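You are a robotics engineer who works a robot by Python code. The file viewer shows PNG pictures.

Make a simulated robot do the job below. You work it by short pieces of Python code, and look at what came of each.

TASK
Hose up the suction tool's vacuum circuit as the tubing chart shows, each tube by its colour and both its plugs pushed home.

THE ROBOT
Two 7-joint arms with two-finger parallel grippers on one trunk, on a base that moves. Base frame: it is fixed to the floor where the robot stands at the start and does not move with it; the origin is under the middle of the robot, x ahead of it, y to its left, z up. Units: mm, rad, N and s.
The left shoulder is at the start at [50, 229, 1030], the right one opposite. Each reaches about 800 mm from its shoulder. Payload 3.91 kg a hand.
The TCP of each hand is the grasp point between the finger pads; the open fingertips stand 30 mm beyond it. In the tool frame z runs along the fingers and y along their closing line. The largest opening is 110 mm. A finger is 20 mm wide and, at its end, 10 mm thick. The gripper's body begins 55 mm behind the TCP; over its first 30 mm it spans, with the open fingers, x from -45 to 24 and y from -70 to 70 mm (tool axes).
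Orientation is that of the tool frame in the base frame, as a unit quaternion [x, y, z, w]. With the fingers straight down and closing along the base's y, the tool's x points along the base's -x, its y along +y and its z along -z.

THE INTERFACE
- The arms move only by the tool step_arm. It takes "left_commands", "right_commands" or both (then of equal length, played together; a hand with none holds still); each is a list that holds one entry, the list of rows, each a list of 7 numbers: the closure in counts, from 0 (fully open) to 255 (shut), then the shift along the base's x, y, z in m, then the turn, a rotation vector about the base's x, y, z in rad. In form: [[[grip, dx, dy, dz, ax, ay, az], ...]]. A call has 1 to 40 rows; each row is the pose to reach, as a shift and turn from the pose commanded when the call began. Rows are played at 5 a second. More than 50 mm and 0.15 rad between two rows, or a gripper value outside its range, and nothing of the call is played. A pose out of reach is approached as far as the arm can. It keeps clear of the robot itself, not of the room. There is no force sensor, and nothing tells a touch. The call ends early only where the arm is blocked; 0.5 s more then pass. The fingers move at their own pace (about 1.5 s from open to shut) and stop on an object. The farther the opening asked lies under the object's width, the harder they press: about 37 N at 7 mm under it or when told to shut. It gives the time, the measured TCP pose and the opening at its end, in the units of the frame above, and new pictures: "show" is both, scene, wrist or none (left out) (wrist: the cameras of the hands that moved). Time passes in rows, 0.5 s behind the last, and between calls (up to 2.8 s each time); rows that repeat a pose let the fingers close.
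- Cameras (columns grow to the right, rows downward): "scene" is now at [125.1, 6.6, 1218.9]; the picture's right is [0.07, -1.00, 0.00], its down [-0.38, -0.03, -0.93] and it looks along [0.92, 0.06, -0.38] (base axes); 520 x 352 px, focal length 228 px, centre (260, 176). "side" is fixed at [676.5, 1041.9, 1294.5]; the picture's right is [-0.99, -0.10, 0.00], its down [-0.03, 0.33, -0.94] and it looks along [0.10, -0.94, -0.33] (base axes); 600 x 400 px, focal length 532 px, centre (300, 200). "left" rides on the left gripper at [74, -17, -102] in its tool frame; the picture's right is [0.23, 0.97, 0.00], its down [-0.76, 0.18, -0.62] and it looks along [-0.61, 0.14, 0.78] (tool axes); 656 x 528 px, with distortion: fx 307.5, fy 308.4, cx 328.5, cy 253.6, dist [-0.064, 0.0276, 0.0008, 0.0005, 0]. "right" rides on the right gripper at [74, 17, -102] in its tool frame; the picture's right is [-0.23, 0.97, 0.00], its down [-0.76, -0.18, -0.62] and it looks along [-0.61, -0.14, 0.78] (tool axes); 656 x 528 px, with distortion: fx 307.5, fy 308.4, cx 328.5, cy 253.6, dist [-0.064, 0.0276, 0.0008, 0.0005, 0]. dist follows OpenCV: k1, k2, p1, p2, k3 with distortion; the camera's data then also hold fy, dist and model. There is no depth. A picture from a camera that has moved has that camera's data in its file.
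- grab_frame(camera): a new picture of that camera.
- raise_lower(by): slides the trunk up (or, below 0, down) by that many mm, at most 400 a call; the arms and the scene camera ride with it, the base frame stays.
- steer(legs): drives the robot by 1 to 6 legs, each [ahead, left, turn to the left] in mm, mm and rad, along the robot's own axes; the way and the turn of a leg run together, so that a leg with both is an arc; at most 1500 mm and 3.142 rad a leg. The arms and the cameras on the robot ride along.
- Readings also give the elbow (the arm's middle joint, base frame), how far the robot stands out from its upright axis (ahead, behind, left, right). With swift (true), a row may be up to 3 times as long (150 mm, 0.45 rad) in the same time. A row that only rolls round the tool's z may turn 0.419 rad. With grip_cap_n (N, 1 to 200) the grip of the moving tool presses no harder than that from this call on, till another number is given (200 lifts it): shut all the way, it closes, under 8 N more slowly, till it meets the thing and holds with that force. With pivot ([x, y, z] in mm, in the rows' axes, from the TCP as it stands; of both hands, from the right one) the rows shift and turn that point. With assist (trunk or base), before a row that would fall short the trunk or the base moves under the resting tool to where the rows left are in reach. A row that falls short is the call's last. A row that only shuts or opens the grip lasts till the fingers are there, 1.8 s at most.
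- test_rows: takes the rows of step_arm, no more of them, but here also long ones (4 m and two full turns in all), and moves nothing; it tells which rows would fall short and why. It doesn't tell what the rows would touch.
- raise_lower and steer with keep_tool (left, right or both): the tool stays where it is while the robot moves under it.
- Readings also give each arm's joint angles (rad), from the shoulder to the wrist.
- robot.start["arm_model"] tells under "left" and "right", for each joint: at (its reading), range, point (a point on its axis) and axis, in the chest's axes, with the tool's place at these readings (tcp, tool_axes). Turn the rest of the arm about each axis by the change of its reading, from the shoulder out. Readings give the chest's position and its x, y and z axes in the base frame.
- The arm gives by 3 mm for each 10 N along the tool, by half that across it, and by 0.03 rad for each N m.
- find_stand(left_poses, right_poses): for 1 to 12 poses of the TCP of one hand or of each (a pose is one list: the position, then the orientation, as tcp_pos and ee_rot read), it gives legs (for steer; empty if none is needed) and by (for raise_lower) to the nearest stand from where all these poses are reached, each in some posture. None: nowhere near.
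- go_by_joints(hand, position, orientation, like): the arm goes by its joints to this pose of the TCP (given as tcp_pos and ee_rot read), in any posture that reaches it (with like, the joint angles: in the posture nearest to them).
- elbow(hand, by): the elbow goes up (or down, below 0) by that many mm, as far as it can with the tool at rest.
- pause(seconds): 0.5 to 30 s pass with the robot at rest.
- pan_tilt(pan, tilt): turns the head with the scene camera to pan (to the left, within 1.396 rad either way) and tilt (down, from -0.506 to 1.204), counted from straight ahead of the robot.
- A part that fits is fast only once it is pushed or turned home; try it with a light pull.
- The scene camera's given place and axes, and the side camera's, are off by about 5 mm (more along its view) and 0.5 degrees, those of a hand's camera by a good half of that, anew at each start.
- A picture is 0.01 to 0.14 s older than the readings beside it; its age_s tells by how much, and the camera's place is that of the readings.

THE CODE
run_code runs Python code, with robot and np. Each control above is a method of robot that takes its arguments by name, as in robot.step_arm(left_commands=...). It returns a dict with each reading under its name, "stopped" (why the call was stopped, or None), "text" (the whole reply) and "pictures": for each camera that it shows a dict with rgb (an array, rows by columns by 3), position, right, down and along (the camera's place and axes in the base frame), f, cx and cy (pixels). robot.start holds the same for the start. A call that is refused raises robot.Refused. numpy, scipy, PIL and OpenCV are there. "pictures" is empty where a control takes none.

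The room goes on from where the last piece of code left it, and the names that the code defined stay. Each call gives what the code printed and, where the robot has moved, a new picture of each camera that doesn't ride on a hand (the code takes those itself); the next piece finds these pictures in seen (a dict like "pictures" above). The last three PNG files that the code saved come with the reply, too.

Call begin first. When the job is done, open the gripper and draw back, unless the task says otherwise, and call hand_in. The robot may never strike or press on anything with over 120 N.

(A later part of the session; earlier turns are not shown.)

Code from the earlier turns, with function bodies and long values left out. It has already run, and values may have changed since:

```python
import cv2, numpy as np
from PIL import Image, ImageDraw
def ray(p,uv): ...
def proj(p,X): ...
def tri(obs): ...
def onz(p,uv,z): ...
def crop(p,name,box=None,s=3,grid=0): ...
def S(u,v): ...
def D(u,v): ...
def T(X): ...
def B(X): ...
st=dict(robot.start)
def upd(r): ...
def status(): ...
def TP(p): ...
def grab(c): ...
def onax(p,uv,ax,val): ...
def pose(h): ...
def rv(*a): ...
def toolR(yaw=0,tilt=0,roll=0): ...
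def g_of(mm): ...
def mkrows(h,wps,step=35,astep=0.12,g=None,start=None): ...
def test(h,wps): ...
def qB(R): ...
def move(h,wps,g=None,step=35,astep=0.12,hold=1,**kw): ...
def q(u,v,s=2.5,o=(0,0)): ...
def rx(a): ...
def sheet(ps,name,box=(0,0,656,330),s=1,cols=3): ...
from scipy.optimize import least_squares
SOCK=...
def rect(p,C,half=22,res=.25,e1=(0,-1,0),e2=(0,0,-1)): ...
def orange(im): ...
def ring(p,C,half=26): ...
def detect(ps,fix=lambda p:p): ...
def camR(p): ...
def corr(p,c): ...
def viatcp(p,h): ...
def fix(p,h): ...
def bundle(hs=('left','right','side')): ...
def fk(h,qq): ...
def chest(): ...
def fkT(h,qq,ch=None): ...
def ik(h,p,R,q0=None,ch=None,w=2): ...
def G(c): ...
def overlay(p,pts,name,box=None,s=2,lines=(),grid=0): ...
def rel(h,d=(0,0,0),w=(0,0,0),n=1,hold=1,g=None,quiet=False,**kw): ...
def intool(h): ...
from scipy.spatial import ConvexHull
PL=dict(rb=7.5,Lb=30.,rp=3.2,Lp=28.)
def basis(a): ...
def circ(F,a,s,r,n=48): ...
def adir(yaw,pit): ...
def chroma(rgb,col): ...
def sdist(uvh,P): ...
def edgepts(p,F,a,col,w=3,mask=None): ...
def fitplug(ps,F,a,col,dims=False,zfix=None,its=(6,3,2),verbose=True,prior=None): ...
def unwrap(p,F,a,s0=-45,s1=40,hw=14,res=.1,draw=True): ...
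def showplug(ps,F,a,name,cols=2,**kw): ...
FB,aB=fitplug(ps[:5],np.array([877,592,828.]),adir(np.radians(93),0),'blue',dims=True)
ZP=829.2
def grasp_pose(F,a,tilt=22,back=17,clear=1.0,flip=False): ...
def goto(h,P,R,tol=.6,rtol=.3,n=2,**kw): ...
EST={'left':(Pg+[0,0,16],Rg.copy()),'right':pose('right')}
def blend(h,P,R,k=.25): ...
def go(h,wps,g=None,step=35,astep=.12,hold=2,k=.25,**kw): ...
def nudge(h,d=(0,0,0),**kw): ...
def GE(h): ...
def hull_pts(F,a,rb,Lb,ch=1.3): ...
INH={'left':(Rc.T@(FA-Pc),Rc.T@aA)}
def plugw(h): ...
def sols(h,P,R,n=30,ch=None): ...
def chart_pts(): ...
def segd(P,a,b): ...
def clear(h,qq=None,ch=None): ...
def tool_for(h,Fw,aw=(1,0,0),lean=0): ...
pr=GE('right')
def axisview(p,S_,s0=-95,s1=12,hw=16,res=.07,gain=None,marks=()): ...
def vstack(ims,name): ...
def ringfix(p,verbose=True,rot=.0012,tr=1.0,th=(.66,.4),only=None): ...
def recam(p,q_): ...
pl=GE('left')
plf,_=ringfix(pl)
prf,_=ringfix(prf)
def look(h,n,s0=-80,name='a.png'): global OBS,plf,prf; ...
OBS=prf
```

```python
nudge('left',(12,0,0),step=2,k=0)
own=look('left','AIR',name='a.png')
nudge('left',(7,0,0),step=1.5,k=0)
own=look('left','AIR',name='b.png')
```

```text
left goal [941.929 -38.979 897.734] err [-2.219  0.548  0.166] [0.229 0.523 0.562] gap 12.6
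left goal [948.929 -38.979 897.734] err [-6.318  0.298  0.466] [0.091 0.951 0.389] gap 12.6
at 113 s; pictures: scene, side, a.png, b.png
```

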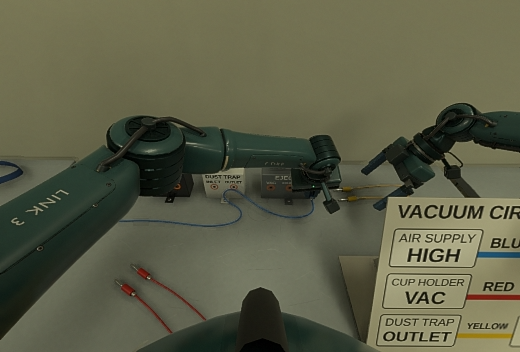

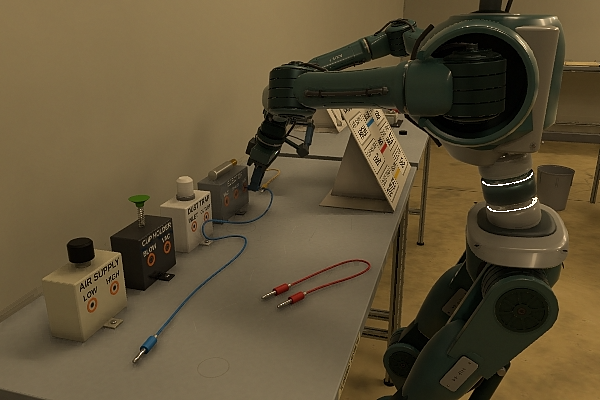

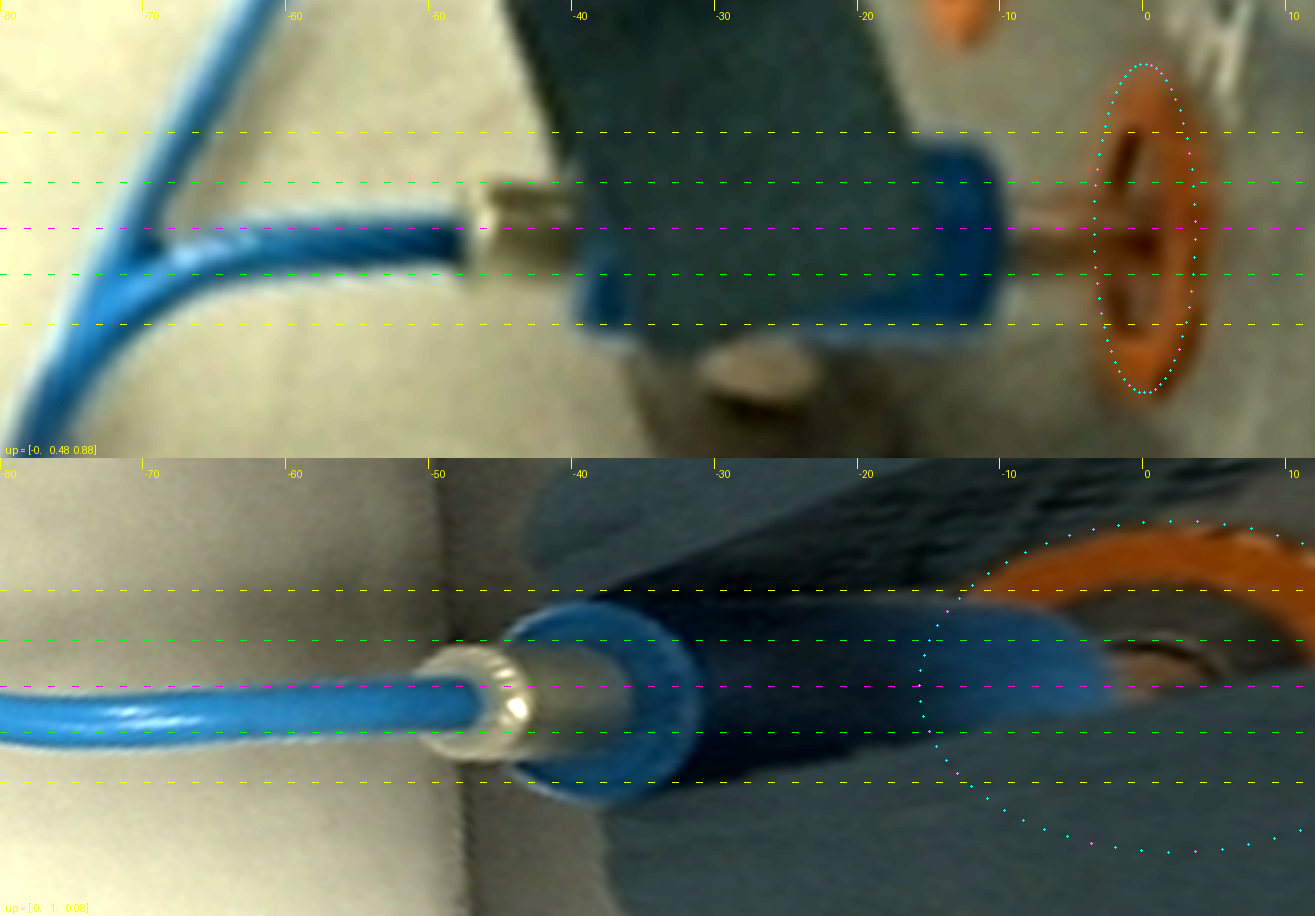

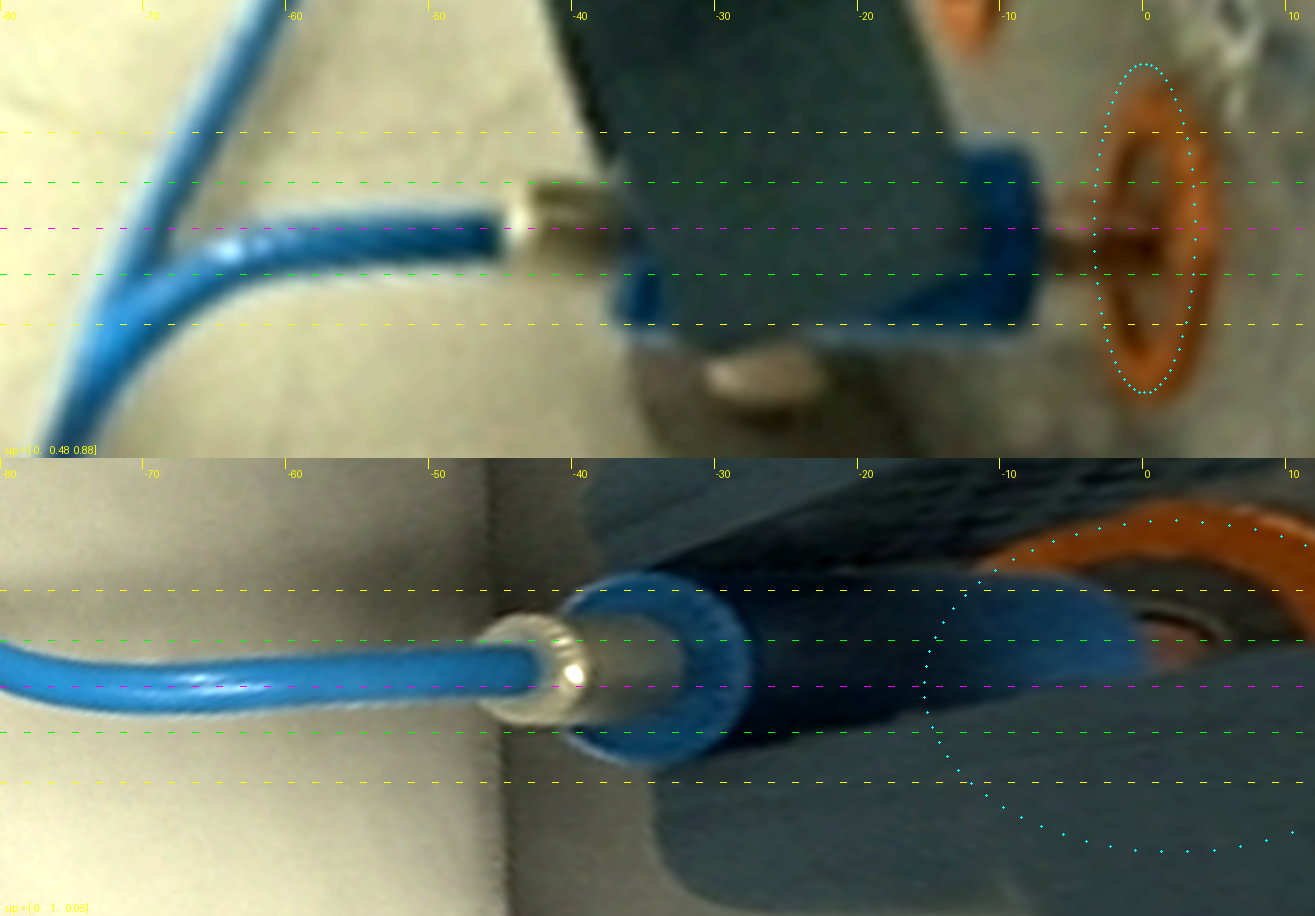

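```python
nudge('left',(3,0,0),step=1,k=0)
own=look('left','AIR',s0=-60,name='a.png')
print(st['left_joint angles'],st['chest position'])
```

```text
left goal [951.929 -38.979 897.734] err [-4.492  0.628  0.266] [0.161 0.716 0.185] gap 12.6
[1.482, -0.22, -1.88, 0.983, -1.833, 1.045, -1.766] [419.9, 21.7, 1188.3]
at 115 s; pictures: scene, side, a.png
```

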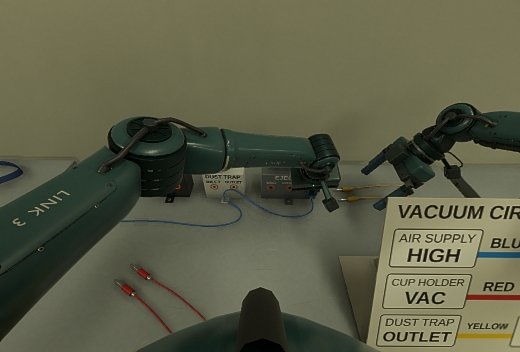

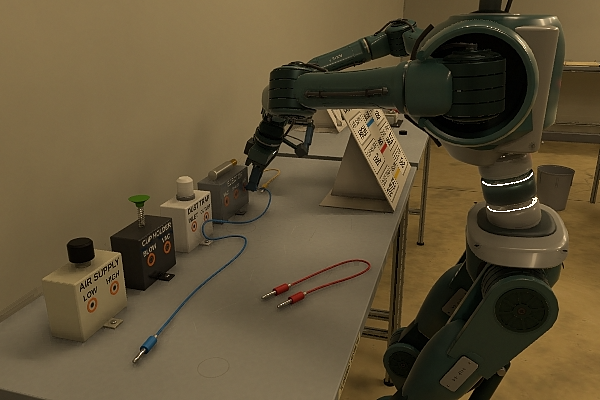

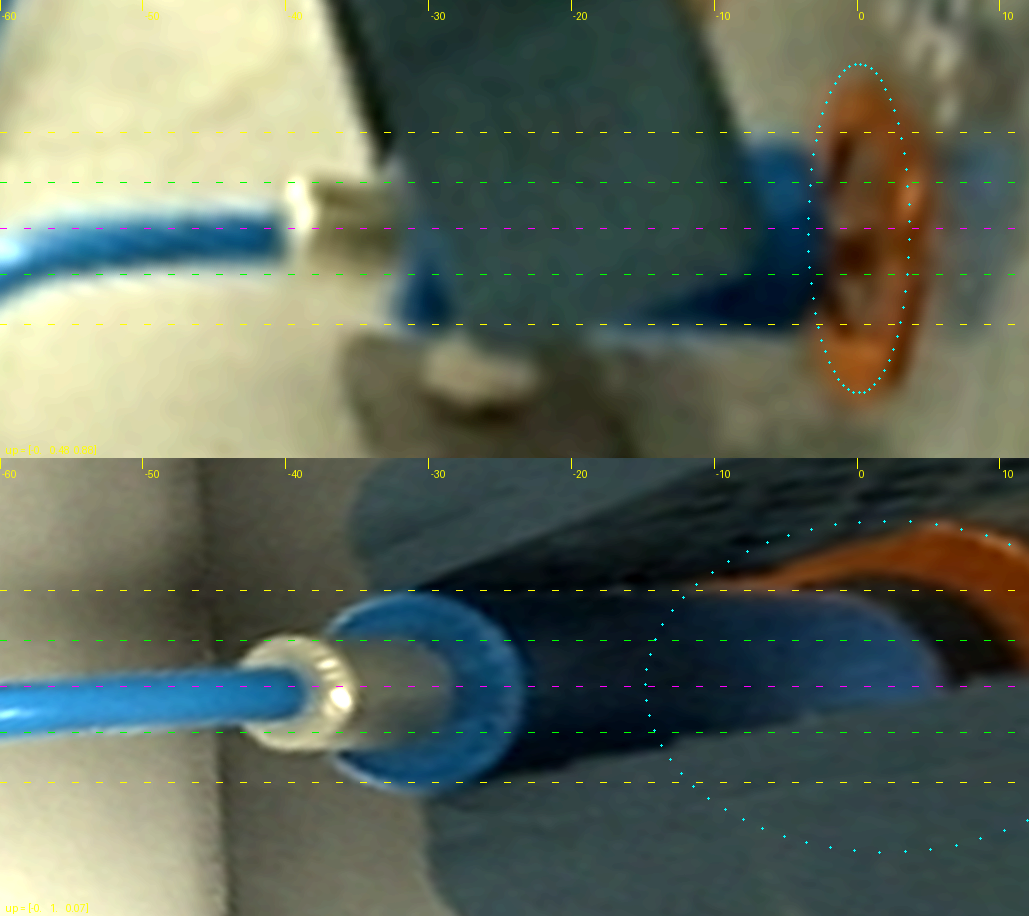

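```python
nudge('left',(2.5,0,0),step=1,k=0)
own=look('left','AIR',s0=-50,name='a.png')
nudge('left',(2.5,0,0),step=1,k=0)
own=look('left','AIR',s0=-50,name='b.png')
```

```text
left goal [954.429 -38.979 897.734] err [-3.858 -0.29   0.466] [0.14  0.505 0.428] gap 12.6
left goal [956.929 -38.979 897.734] err [-4.254  0.936  0.266] [0.161 0.716 0.185] gap 12.6
at 117 s; pictures: scene, side, a.png, b.png
```

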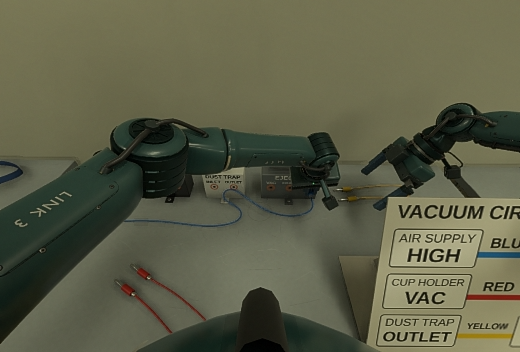

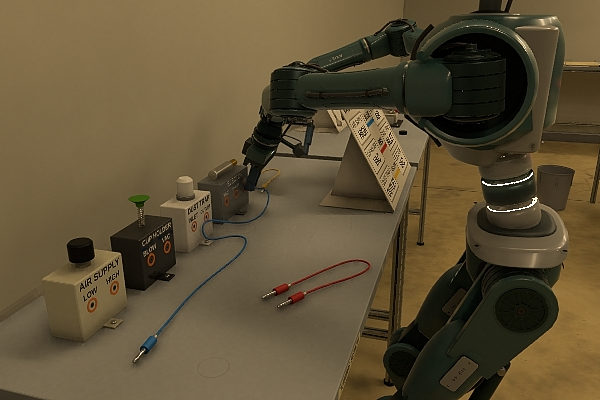

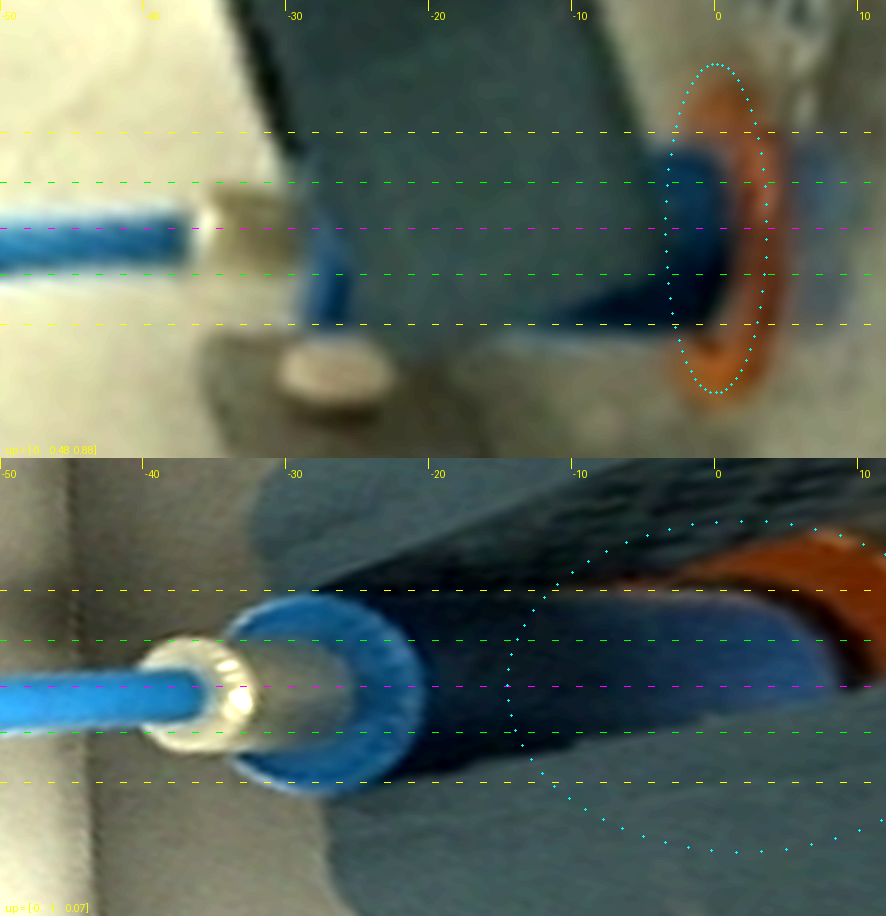

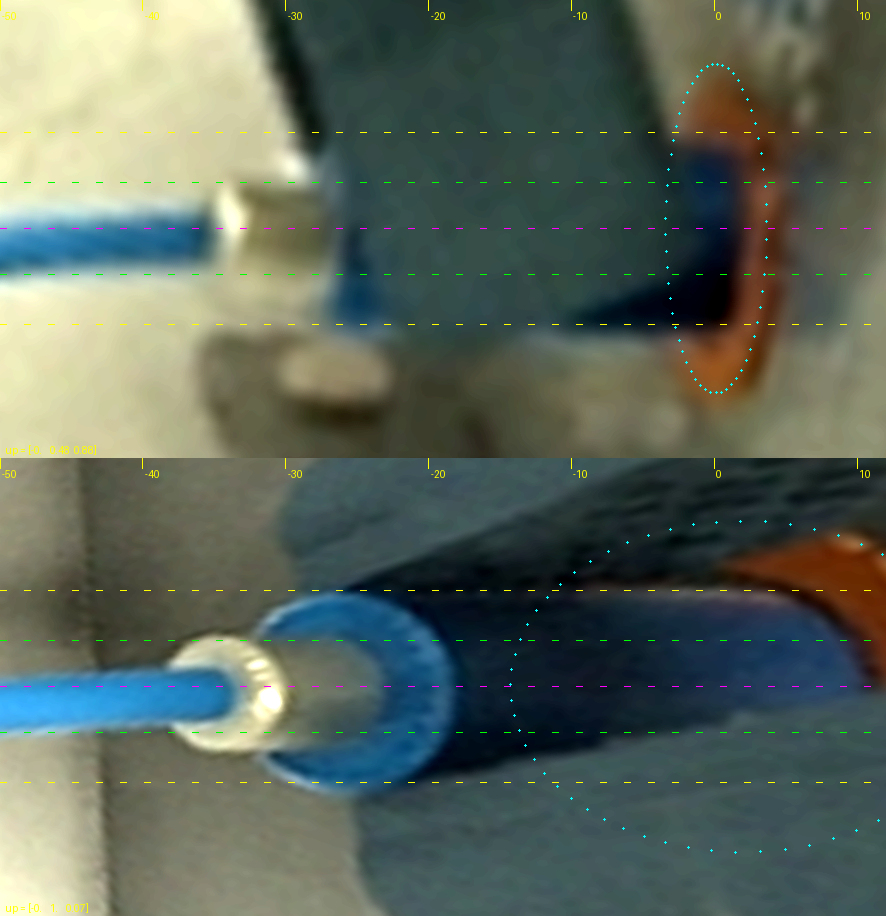

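```python
nudge('left',(2.5,0,0),step=1,k=0)
own=look('left','AIR',s0=-50,name='a.png')
```

```text
left goal [959.429 -38.979 897.734] err [-6.636  0.856  0.366] [0.36  0.964 0.208] gap 12.6
at 118 s; pictures: scene, side, a.png
```

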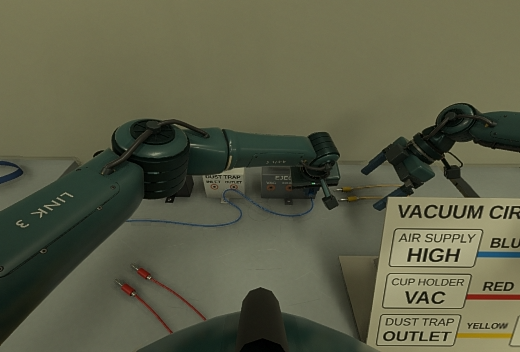

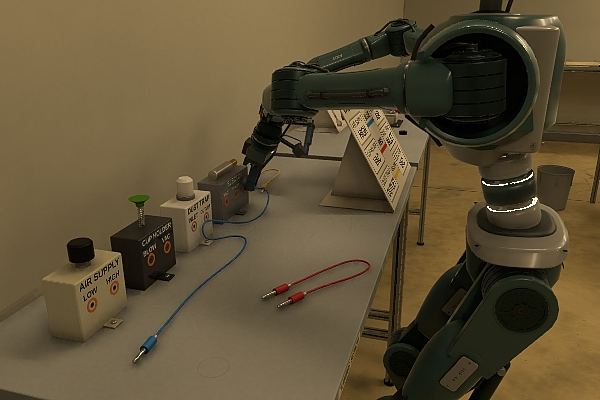

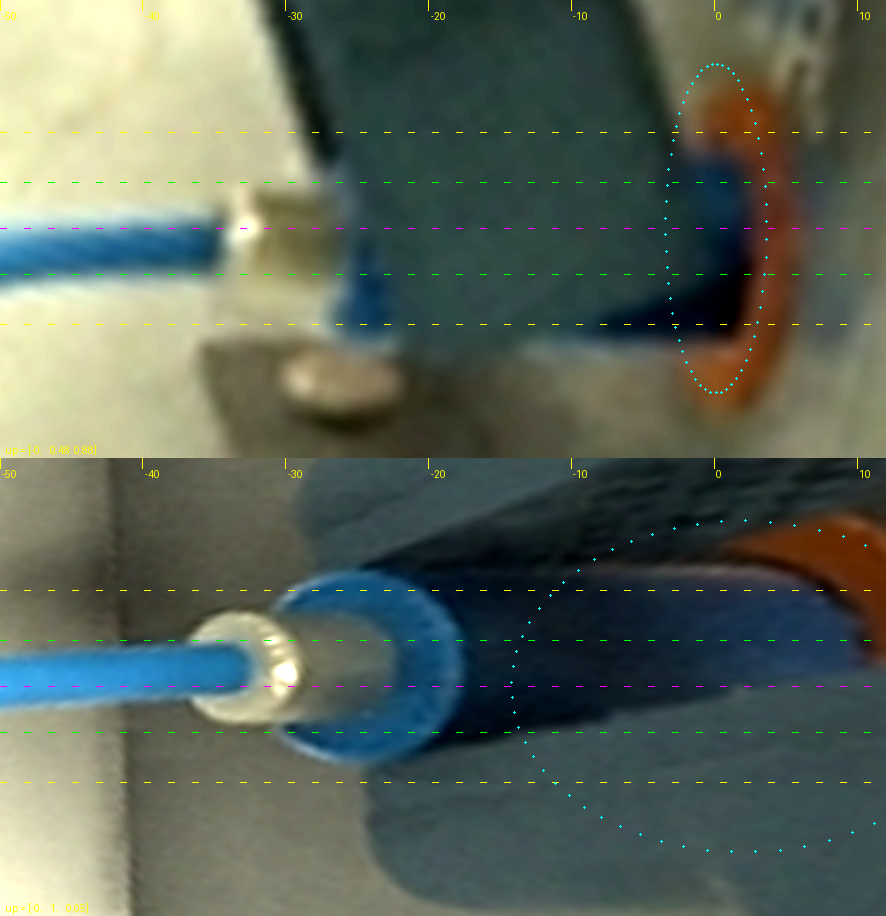

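```python
nudge('left',(-8.7,0,0),step=2,k=0)
own=look('left','AIR',s0=-50,name='a.png')
nudge('left',(7.5,0,0),step=2,k=0,hold=1)
nudge('left',(-5,0,0),step=2,k=0,hold=1)
nudge('left',g=g_of(30),hold=1)
P,R=EST['left']
go('left',(P-R[:,2]*30,R),step=10)
own=look('left','AIR',s0=-50,name='b.png')
```

```text
left goal [950.729 -38.979 897.734] err [ 1.652  0.878 -1.434] [-0.094  0.094  0.05 ] gap 12.6
left goal [958.229 -38.979 897.734] err [-5.516  0.739 -0.934] [0.273 0.729 0.207] gap 12.6
left goal [953.229 -38.979 897.734] err [-0.731  0.799 -1.134] [0.081 0.347 0.184] gap 12.6
left goal [953.229 -38.979 897.734] err [ 1.055  1.045 -1.534] [ 0.125 -0.122  0.215] gap 30.8
left goal [942.073 -34.902 924.829] err [-1.343  0.643  0.371] [ 0.076 -0.063  0.282] gap 30.8
at 123 s; pictures: scene, side, a.png, b.png
```

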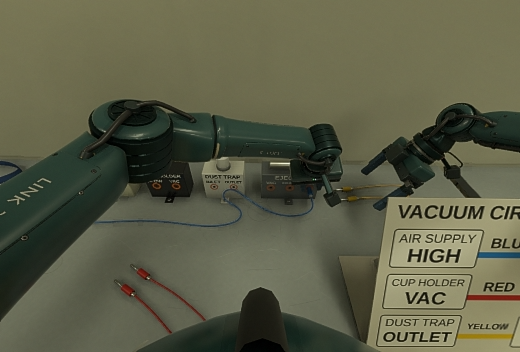

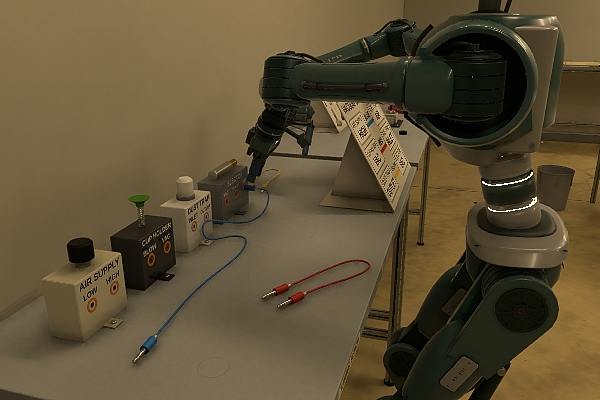

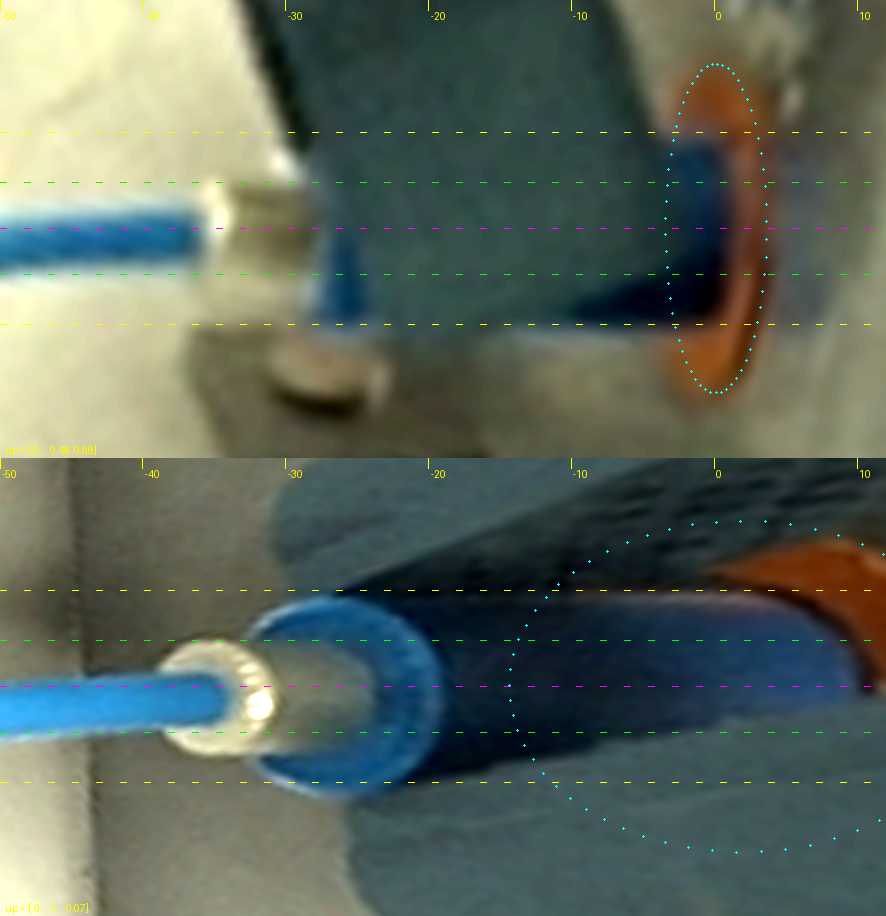

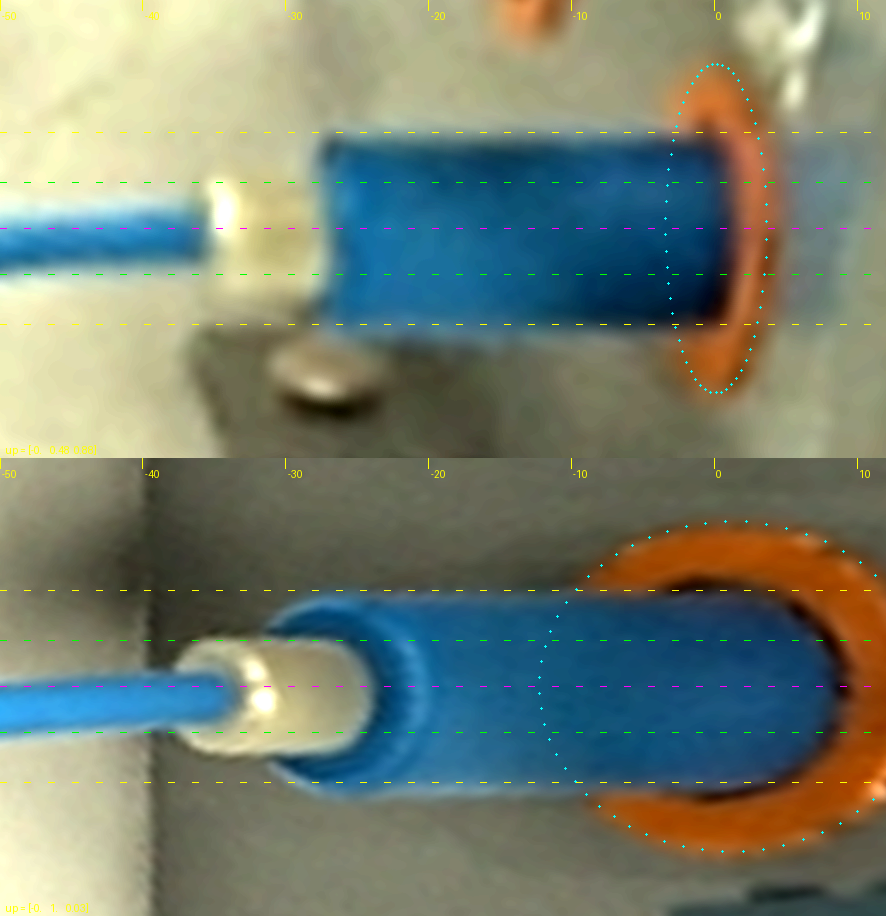

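```python
YV=[pl,pr]
go('left',[((915,-10,990),toolR(0,22)),((880,200,1020),toolR(30,22)),((860,400,1000),toolR(70,22))])
go('right',[((915,-170,1050),toolR(85,28)),((900,0,1080),toolR(85,30))]);print(clear('right'))
def drive(legs):
    upd(robot.steer(legs=legs))
    for h in EST: EST[h]=pose(h)
    status()
drive([[0,135,0]])
go('left',((870,560,930),toolR(90,18)))
c1=GE('left');crop(c1,'a.png',(0,0,656,330),2)
FB1,aB1=fitplug([c1],FB,aB,'blue',zfix=ZP,its=(10,6,3,2));print(FB)
showplug([c1],FB1,aB1,'b.png',cols=1)
```

```text
left goal [ 860.  400. 1000.] err [ 1.29  -0.036  0.3  ] [ 0.222 -0.135  0.263] gap 30.8
right goal [ 900.    0. 1080.] err [0.52  0.592 0.1  ] [ 0.064 -0.118 -0.166] gap 109.9
{'upper': 154, 'fore': 131, 'hand': 99, 'cam': 89, 'elbow': array([ 687., -308., 1296.])}
t 131.3 base(table) [405.456 236.436] 0.007 chest z 1187.7 out [562.0, 295.0, 530.0, 484.0]
left tcp [860.384 535.29  999.7  ] gap 30.8 elbow [ 654.381  699.411 1247.1  ] q [1.892, 0.901, -2.011, 1.937, -1.759, 1.564, -0.904]
right tcp [ 898.716  136.864 1079.3  ] gap 109.9 elbow [ 686.578 -170.905 1294.5  ] q [2.054, 0.684, -2.061, 1.681, -0.86, 0.96, 2.386]
left goal [870. 560. 930.] err [-1.297  0.039  1.   ] [-0.277  0.114  0.287] gap 30.8
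F [876.425 586.973 829.754] yaw,pitch [93.217  2.102] dims [ 6.649 28.001] n [114] mad 0.16
[875.304 586.498 829.225]
at 132 s; pictures: scene, side, a.png, b.png
```

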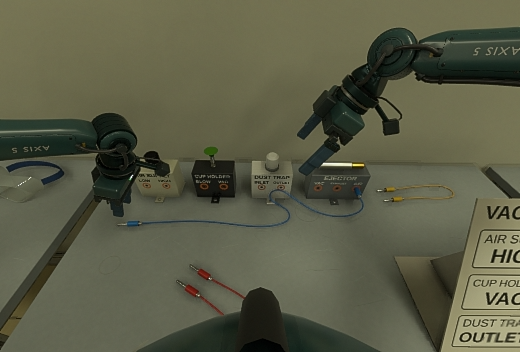

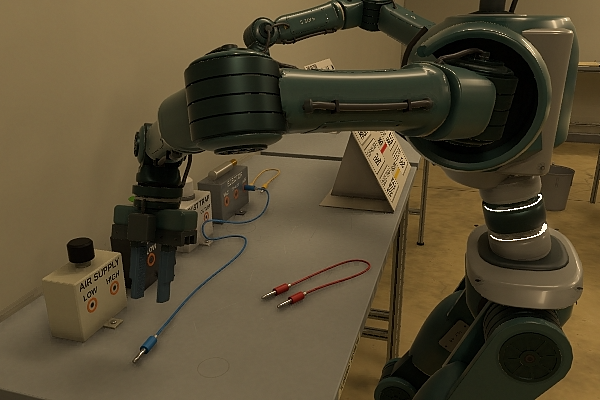

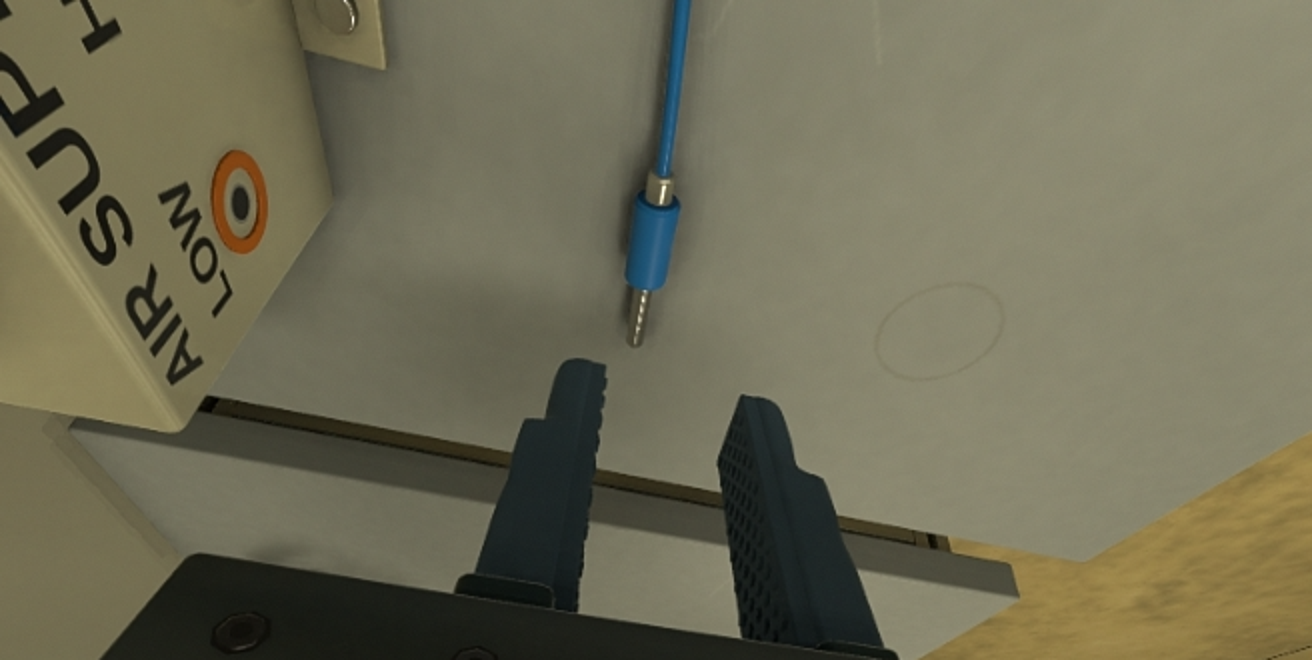

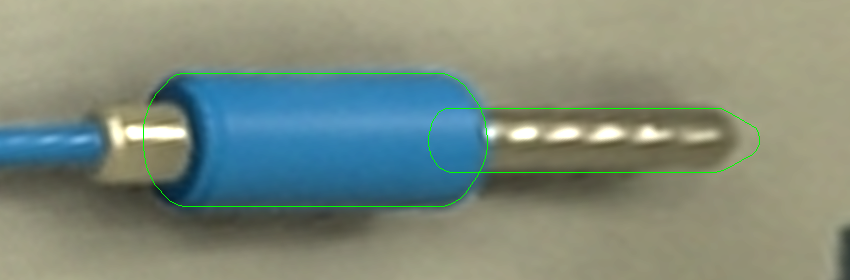

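```python
PL['Lp']=28.
def approach(h,F,a,col,tilt=22,gap=30,flip=False,clear_=-0.3,name='a.png'):
    Pg,Rg=grasp_pose(F,a,tilt,clear=clear_,flip=flip)
    go(h,(Pg+[0,0,22],Rg),step=20,g=g_of(gap),k=.4)
    c=GE(h);F1,a1=fitplug([c],F,a,col,zfix=ZP,its=(8,4,2));a1[2]=0;a1/=np.linalg.norm(a1)
    vstack([crop(c,None,(130,50,530,330),2.1),unwrap(c,F1,a1)[0]],name)
    return F1,a1
def pick(h,F,a,tilt=22,flip=False,clear_=-0.3,lift=(0,0,25),name='b.png'):
    Pg,Rg=grasp_pose(F,a,tilt,clear=clear_,flip=flip)
    go(h,[(Pg+[0,0,12],Rg),(Pg,Rg)],step=5)
    Pc,Rc=EST[h];c0=GE(h)
    nudge(h,g=255,hold=3);c1=GE(h)
    nudge(h,lift,step=8);c2=GE(h)
    f=Rc.T@(np.r_[F[:2],ZP]-Pc);f[1]=0;aa=Rc.T@a;aa[1]=0;INH[h]=(f,aa/np.linalg.norm(aa));print(INH[h])
    sheet([c0,c1,c2],name,(220,100,440,330),2.4,3)
F,a=approach('left',FB,aB,'blue')
F=(F+FB1)/2;F[2]=ZP
pick('left',F,a)
```

```text
left goal [876.959 561.572 875.662] err [ 0.262 -0.28   0.738] [-0.26  -0.106 -0.052] gap 30.8
F [875.315 585.164 829.658] yaw,pitch [93.847  1.755] dims [ 6.64  28.001] n [126] mad 0.24
left goal [877.546 561.143 853.662] err [-0.672  1.406 -1.362] [-0.28   0.052 -0.07 ] gap 30.8
left goal [877.378 561.494 853.321] err [-0.485  0.956 -0.821] [-0.19  -0.119 -0.083] gap 12.9
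left goal [877.257 561.733 878.116] err [-0.007  1.5    0.084] [-0.163  0.069 -0.032] gap 12.9
(array([-13.829,   0.   ,  31.571]), array([-0.928,  0.   ,  0.373]))
at 138 s; pictures: scene, side, a.png, b.png
```

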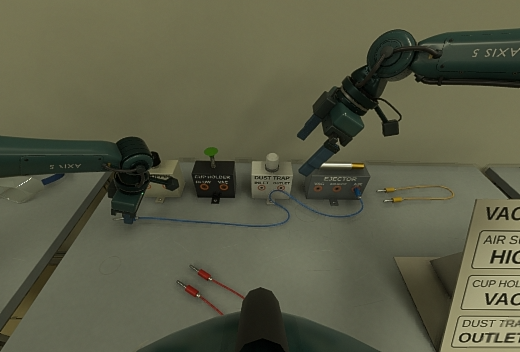

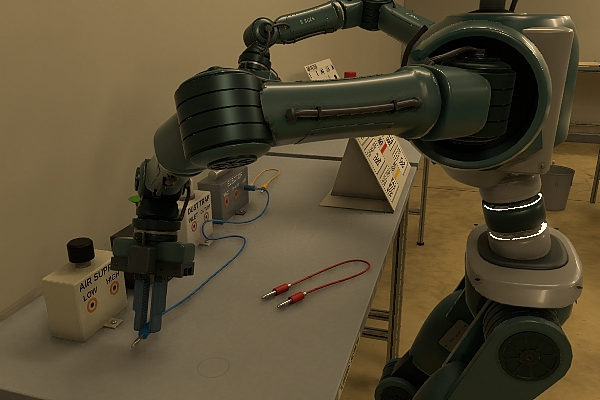

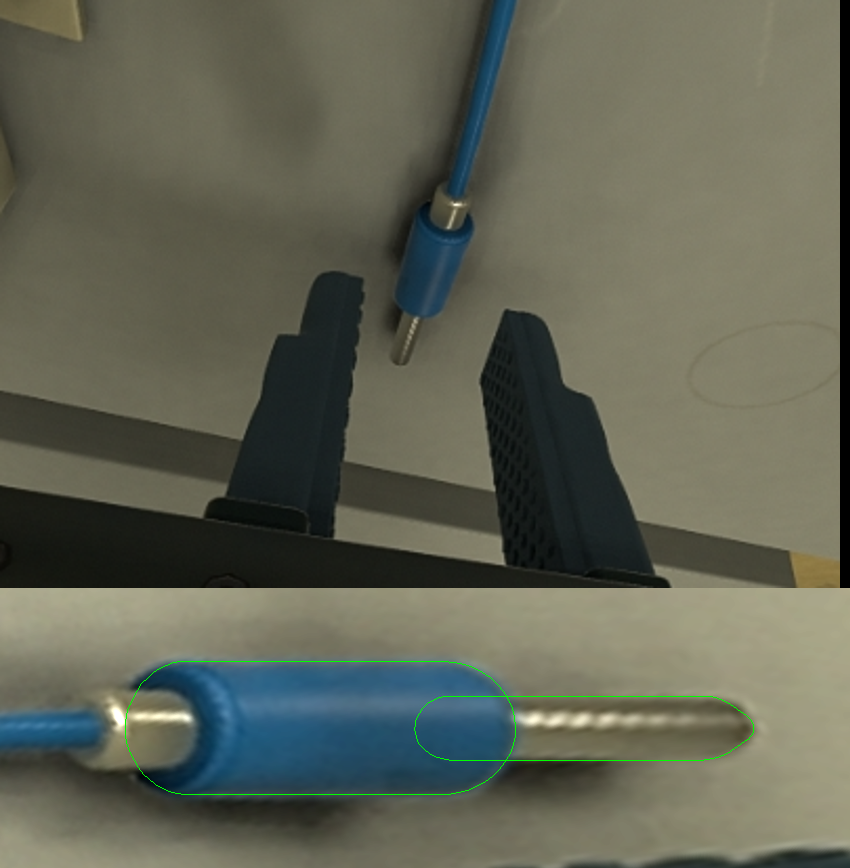

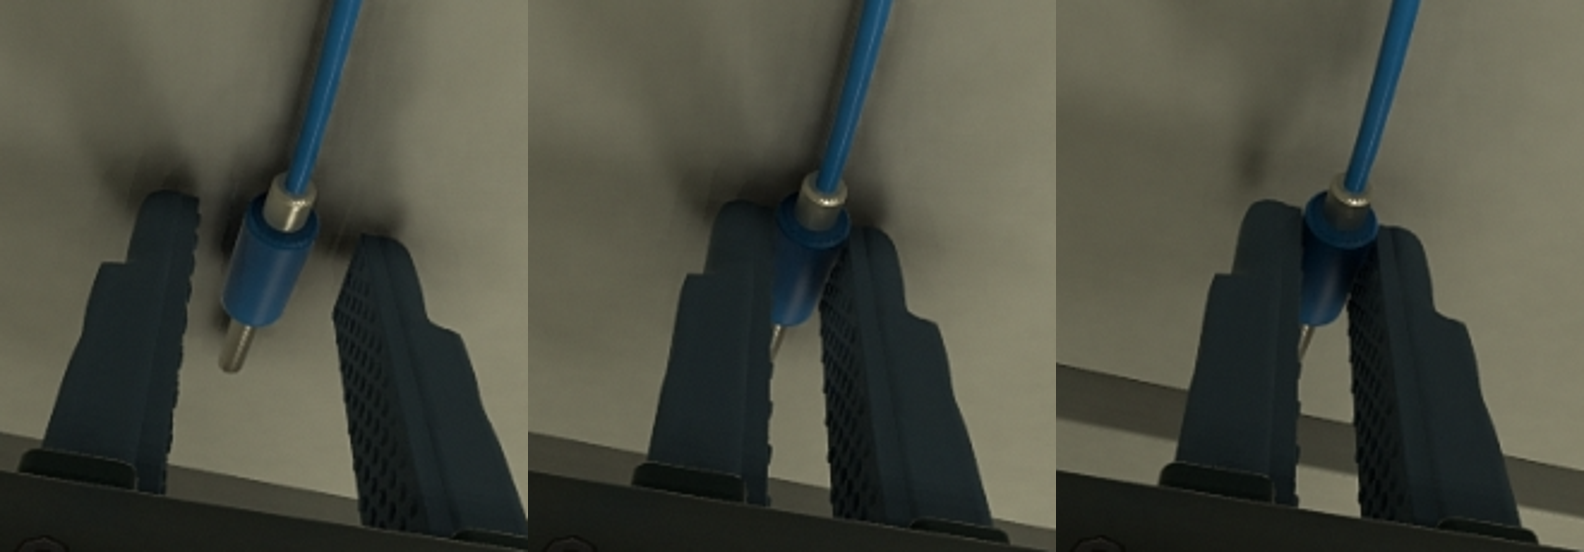

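```python
go('left',((860,675,890),toolR(90,22)),step=15)
crop(G('scene'),'a.png',(60,130,400,300),4)
```

```text
left goal [860. 675. 890.] err [1.327 0.765 0.5  ] [0.015 0.152 0.476] gap 12.9
at 141 s; pictures: scene, side, a.png
```

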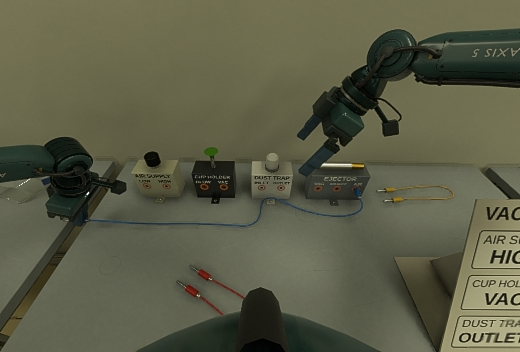

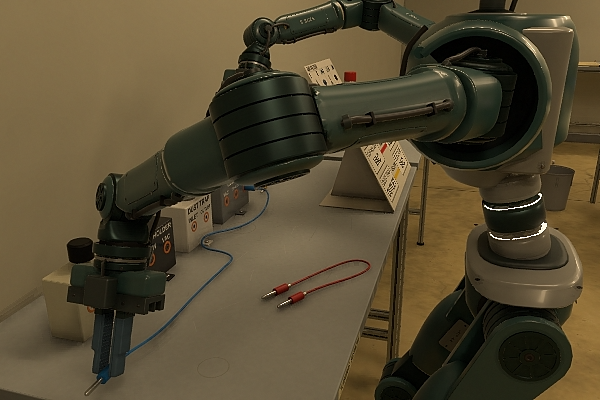

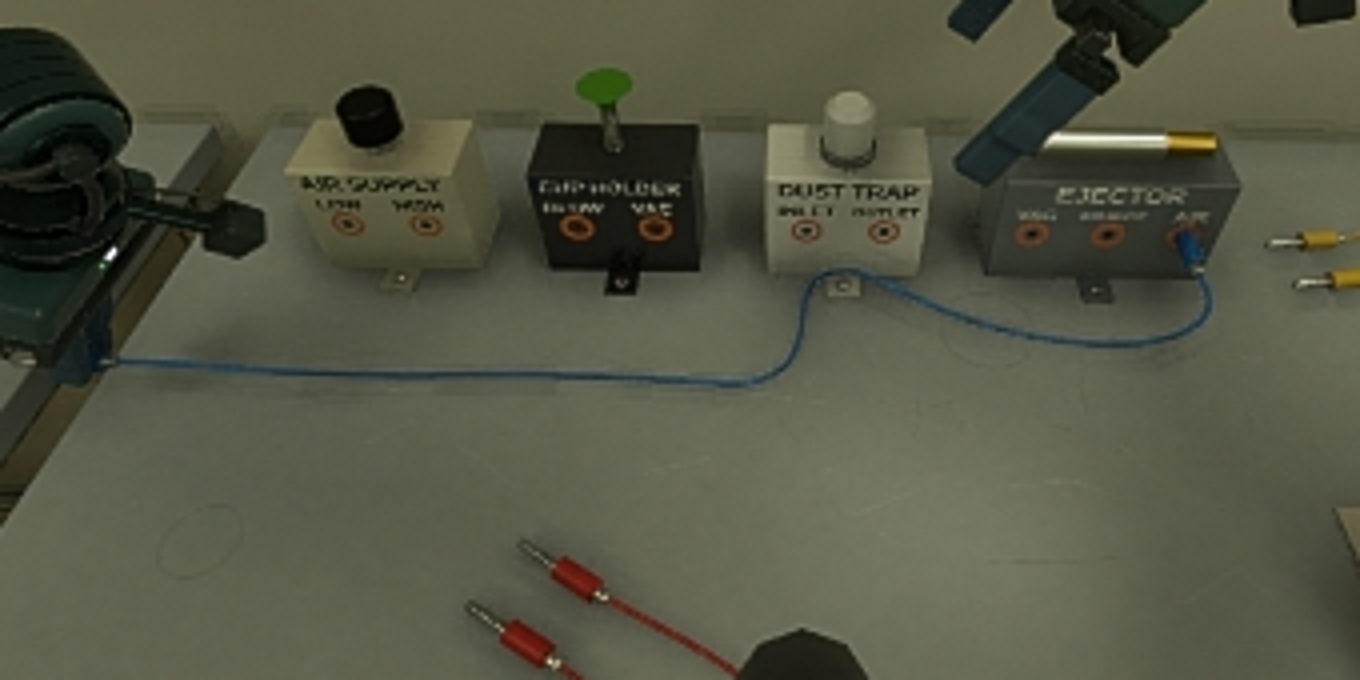

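```python
P,R=tool_for('left',SOCK['HIGH']-[50,0,0])
wps=[((850,670,895),toolR(45,22)),((860,620,900),toolR(5,22)),(P+[-15,30,0],toolR(-5,22)),(P,R)]
test('left',wps)
go('left',wps,step=20,astep=.1)
wps=[((895,250,1030),toolR(85,28)),((905,350,965),toolR(85,28))]
test('right',wps)
crop(G('scene'),'a.png',(60,130,400,300),4)
```

```text
every row is in reach
left goal [903.607 505.238 894.442] err [ 1.153 -3.172  0.158] [-0.037 -0.309 -0.085] gap 12.9
every row is in reach
at 146 s; pictures: scene, side, a.png
```

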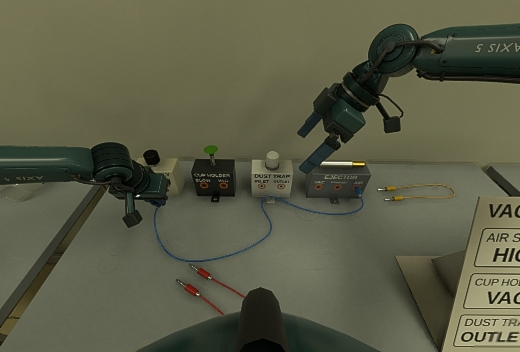

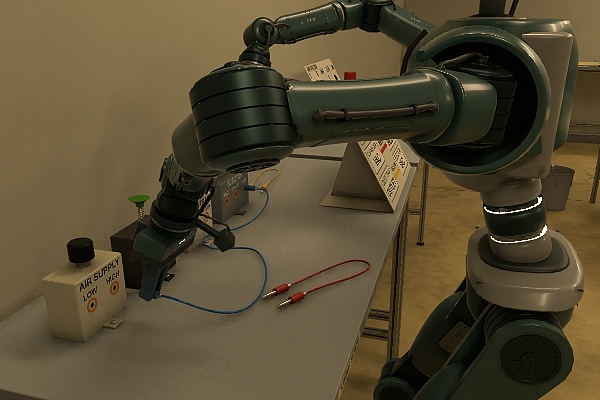

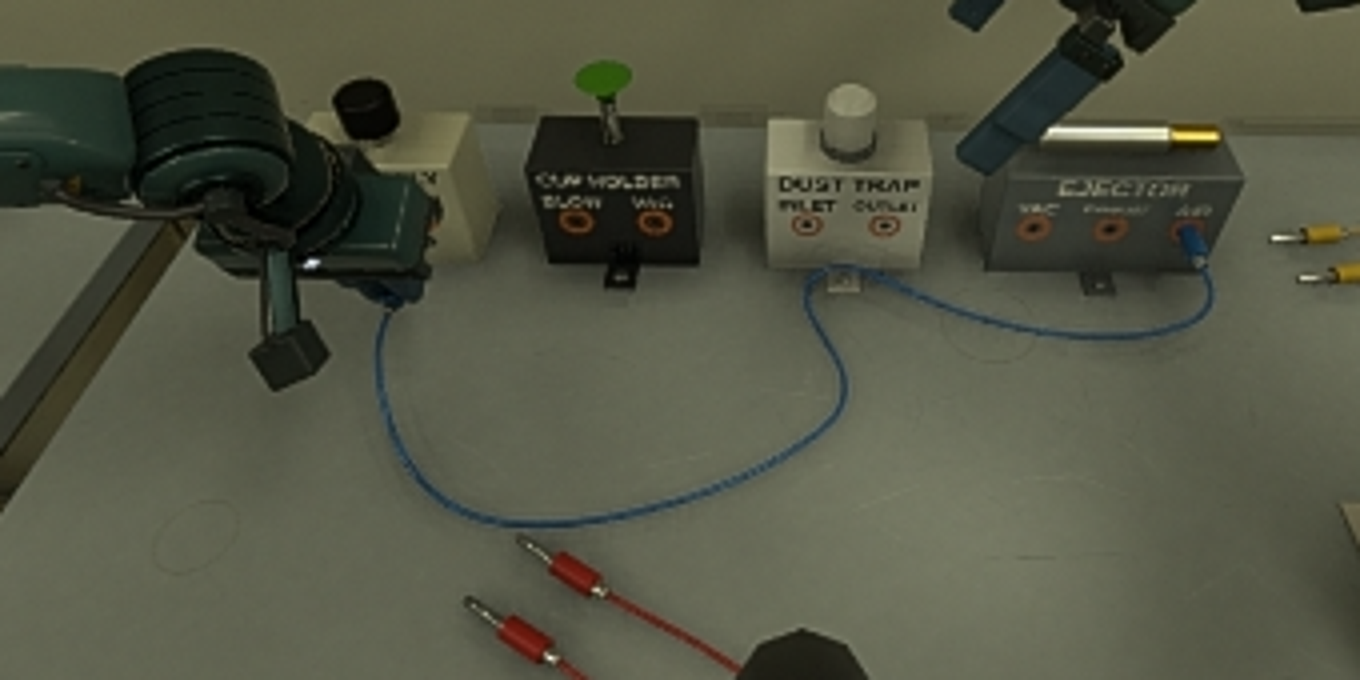

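```python
go('right',[((885,250,1030),toolR(85,28)),((890,345,965),toolR(80,30))],step=25);print(clear('right'))
OBS,_=ringfix(GE('right'),tr=1.5)
own,_=ringfix(GE('left'),tr=1.5)
vstack([axisview(OBS,SOCK['HIGH'],-90),axisview(own,SOCK['HIGH'],-90)],'a.png')
sheet([OBS,own],'b.png',s=1.2,cols=2)
```

```text
right goal [890. 345. 965.] err [2.249 1.194 1.2  ] [-0.245  0.069  0.292] gap 109.9
{'upper': 134, 'fore': 150, 'hand': 308, 'cam': 311, 'elbow': array([ 760.,   10., 1263.])}
rings ['LOW', 'HIGH', 'BLOW', 'cVAC'] cam shift [2.68  0.449 0.908] rot [-0.202 -0.019  0.201] rms 0.16
rings ['BLOW', 'cVAC'] cam shift [ 0.668 -1.398  0.533] rot [-0.016 -0.006  0.004] rms 0.03
at 148 s; pictures: scene, side, a.png, b.png
```

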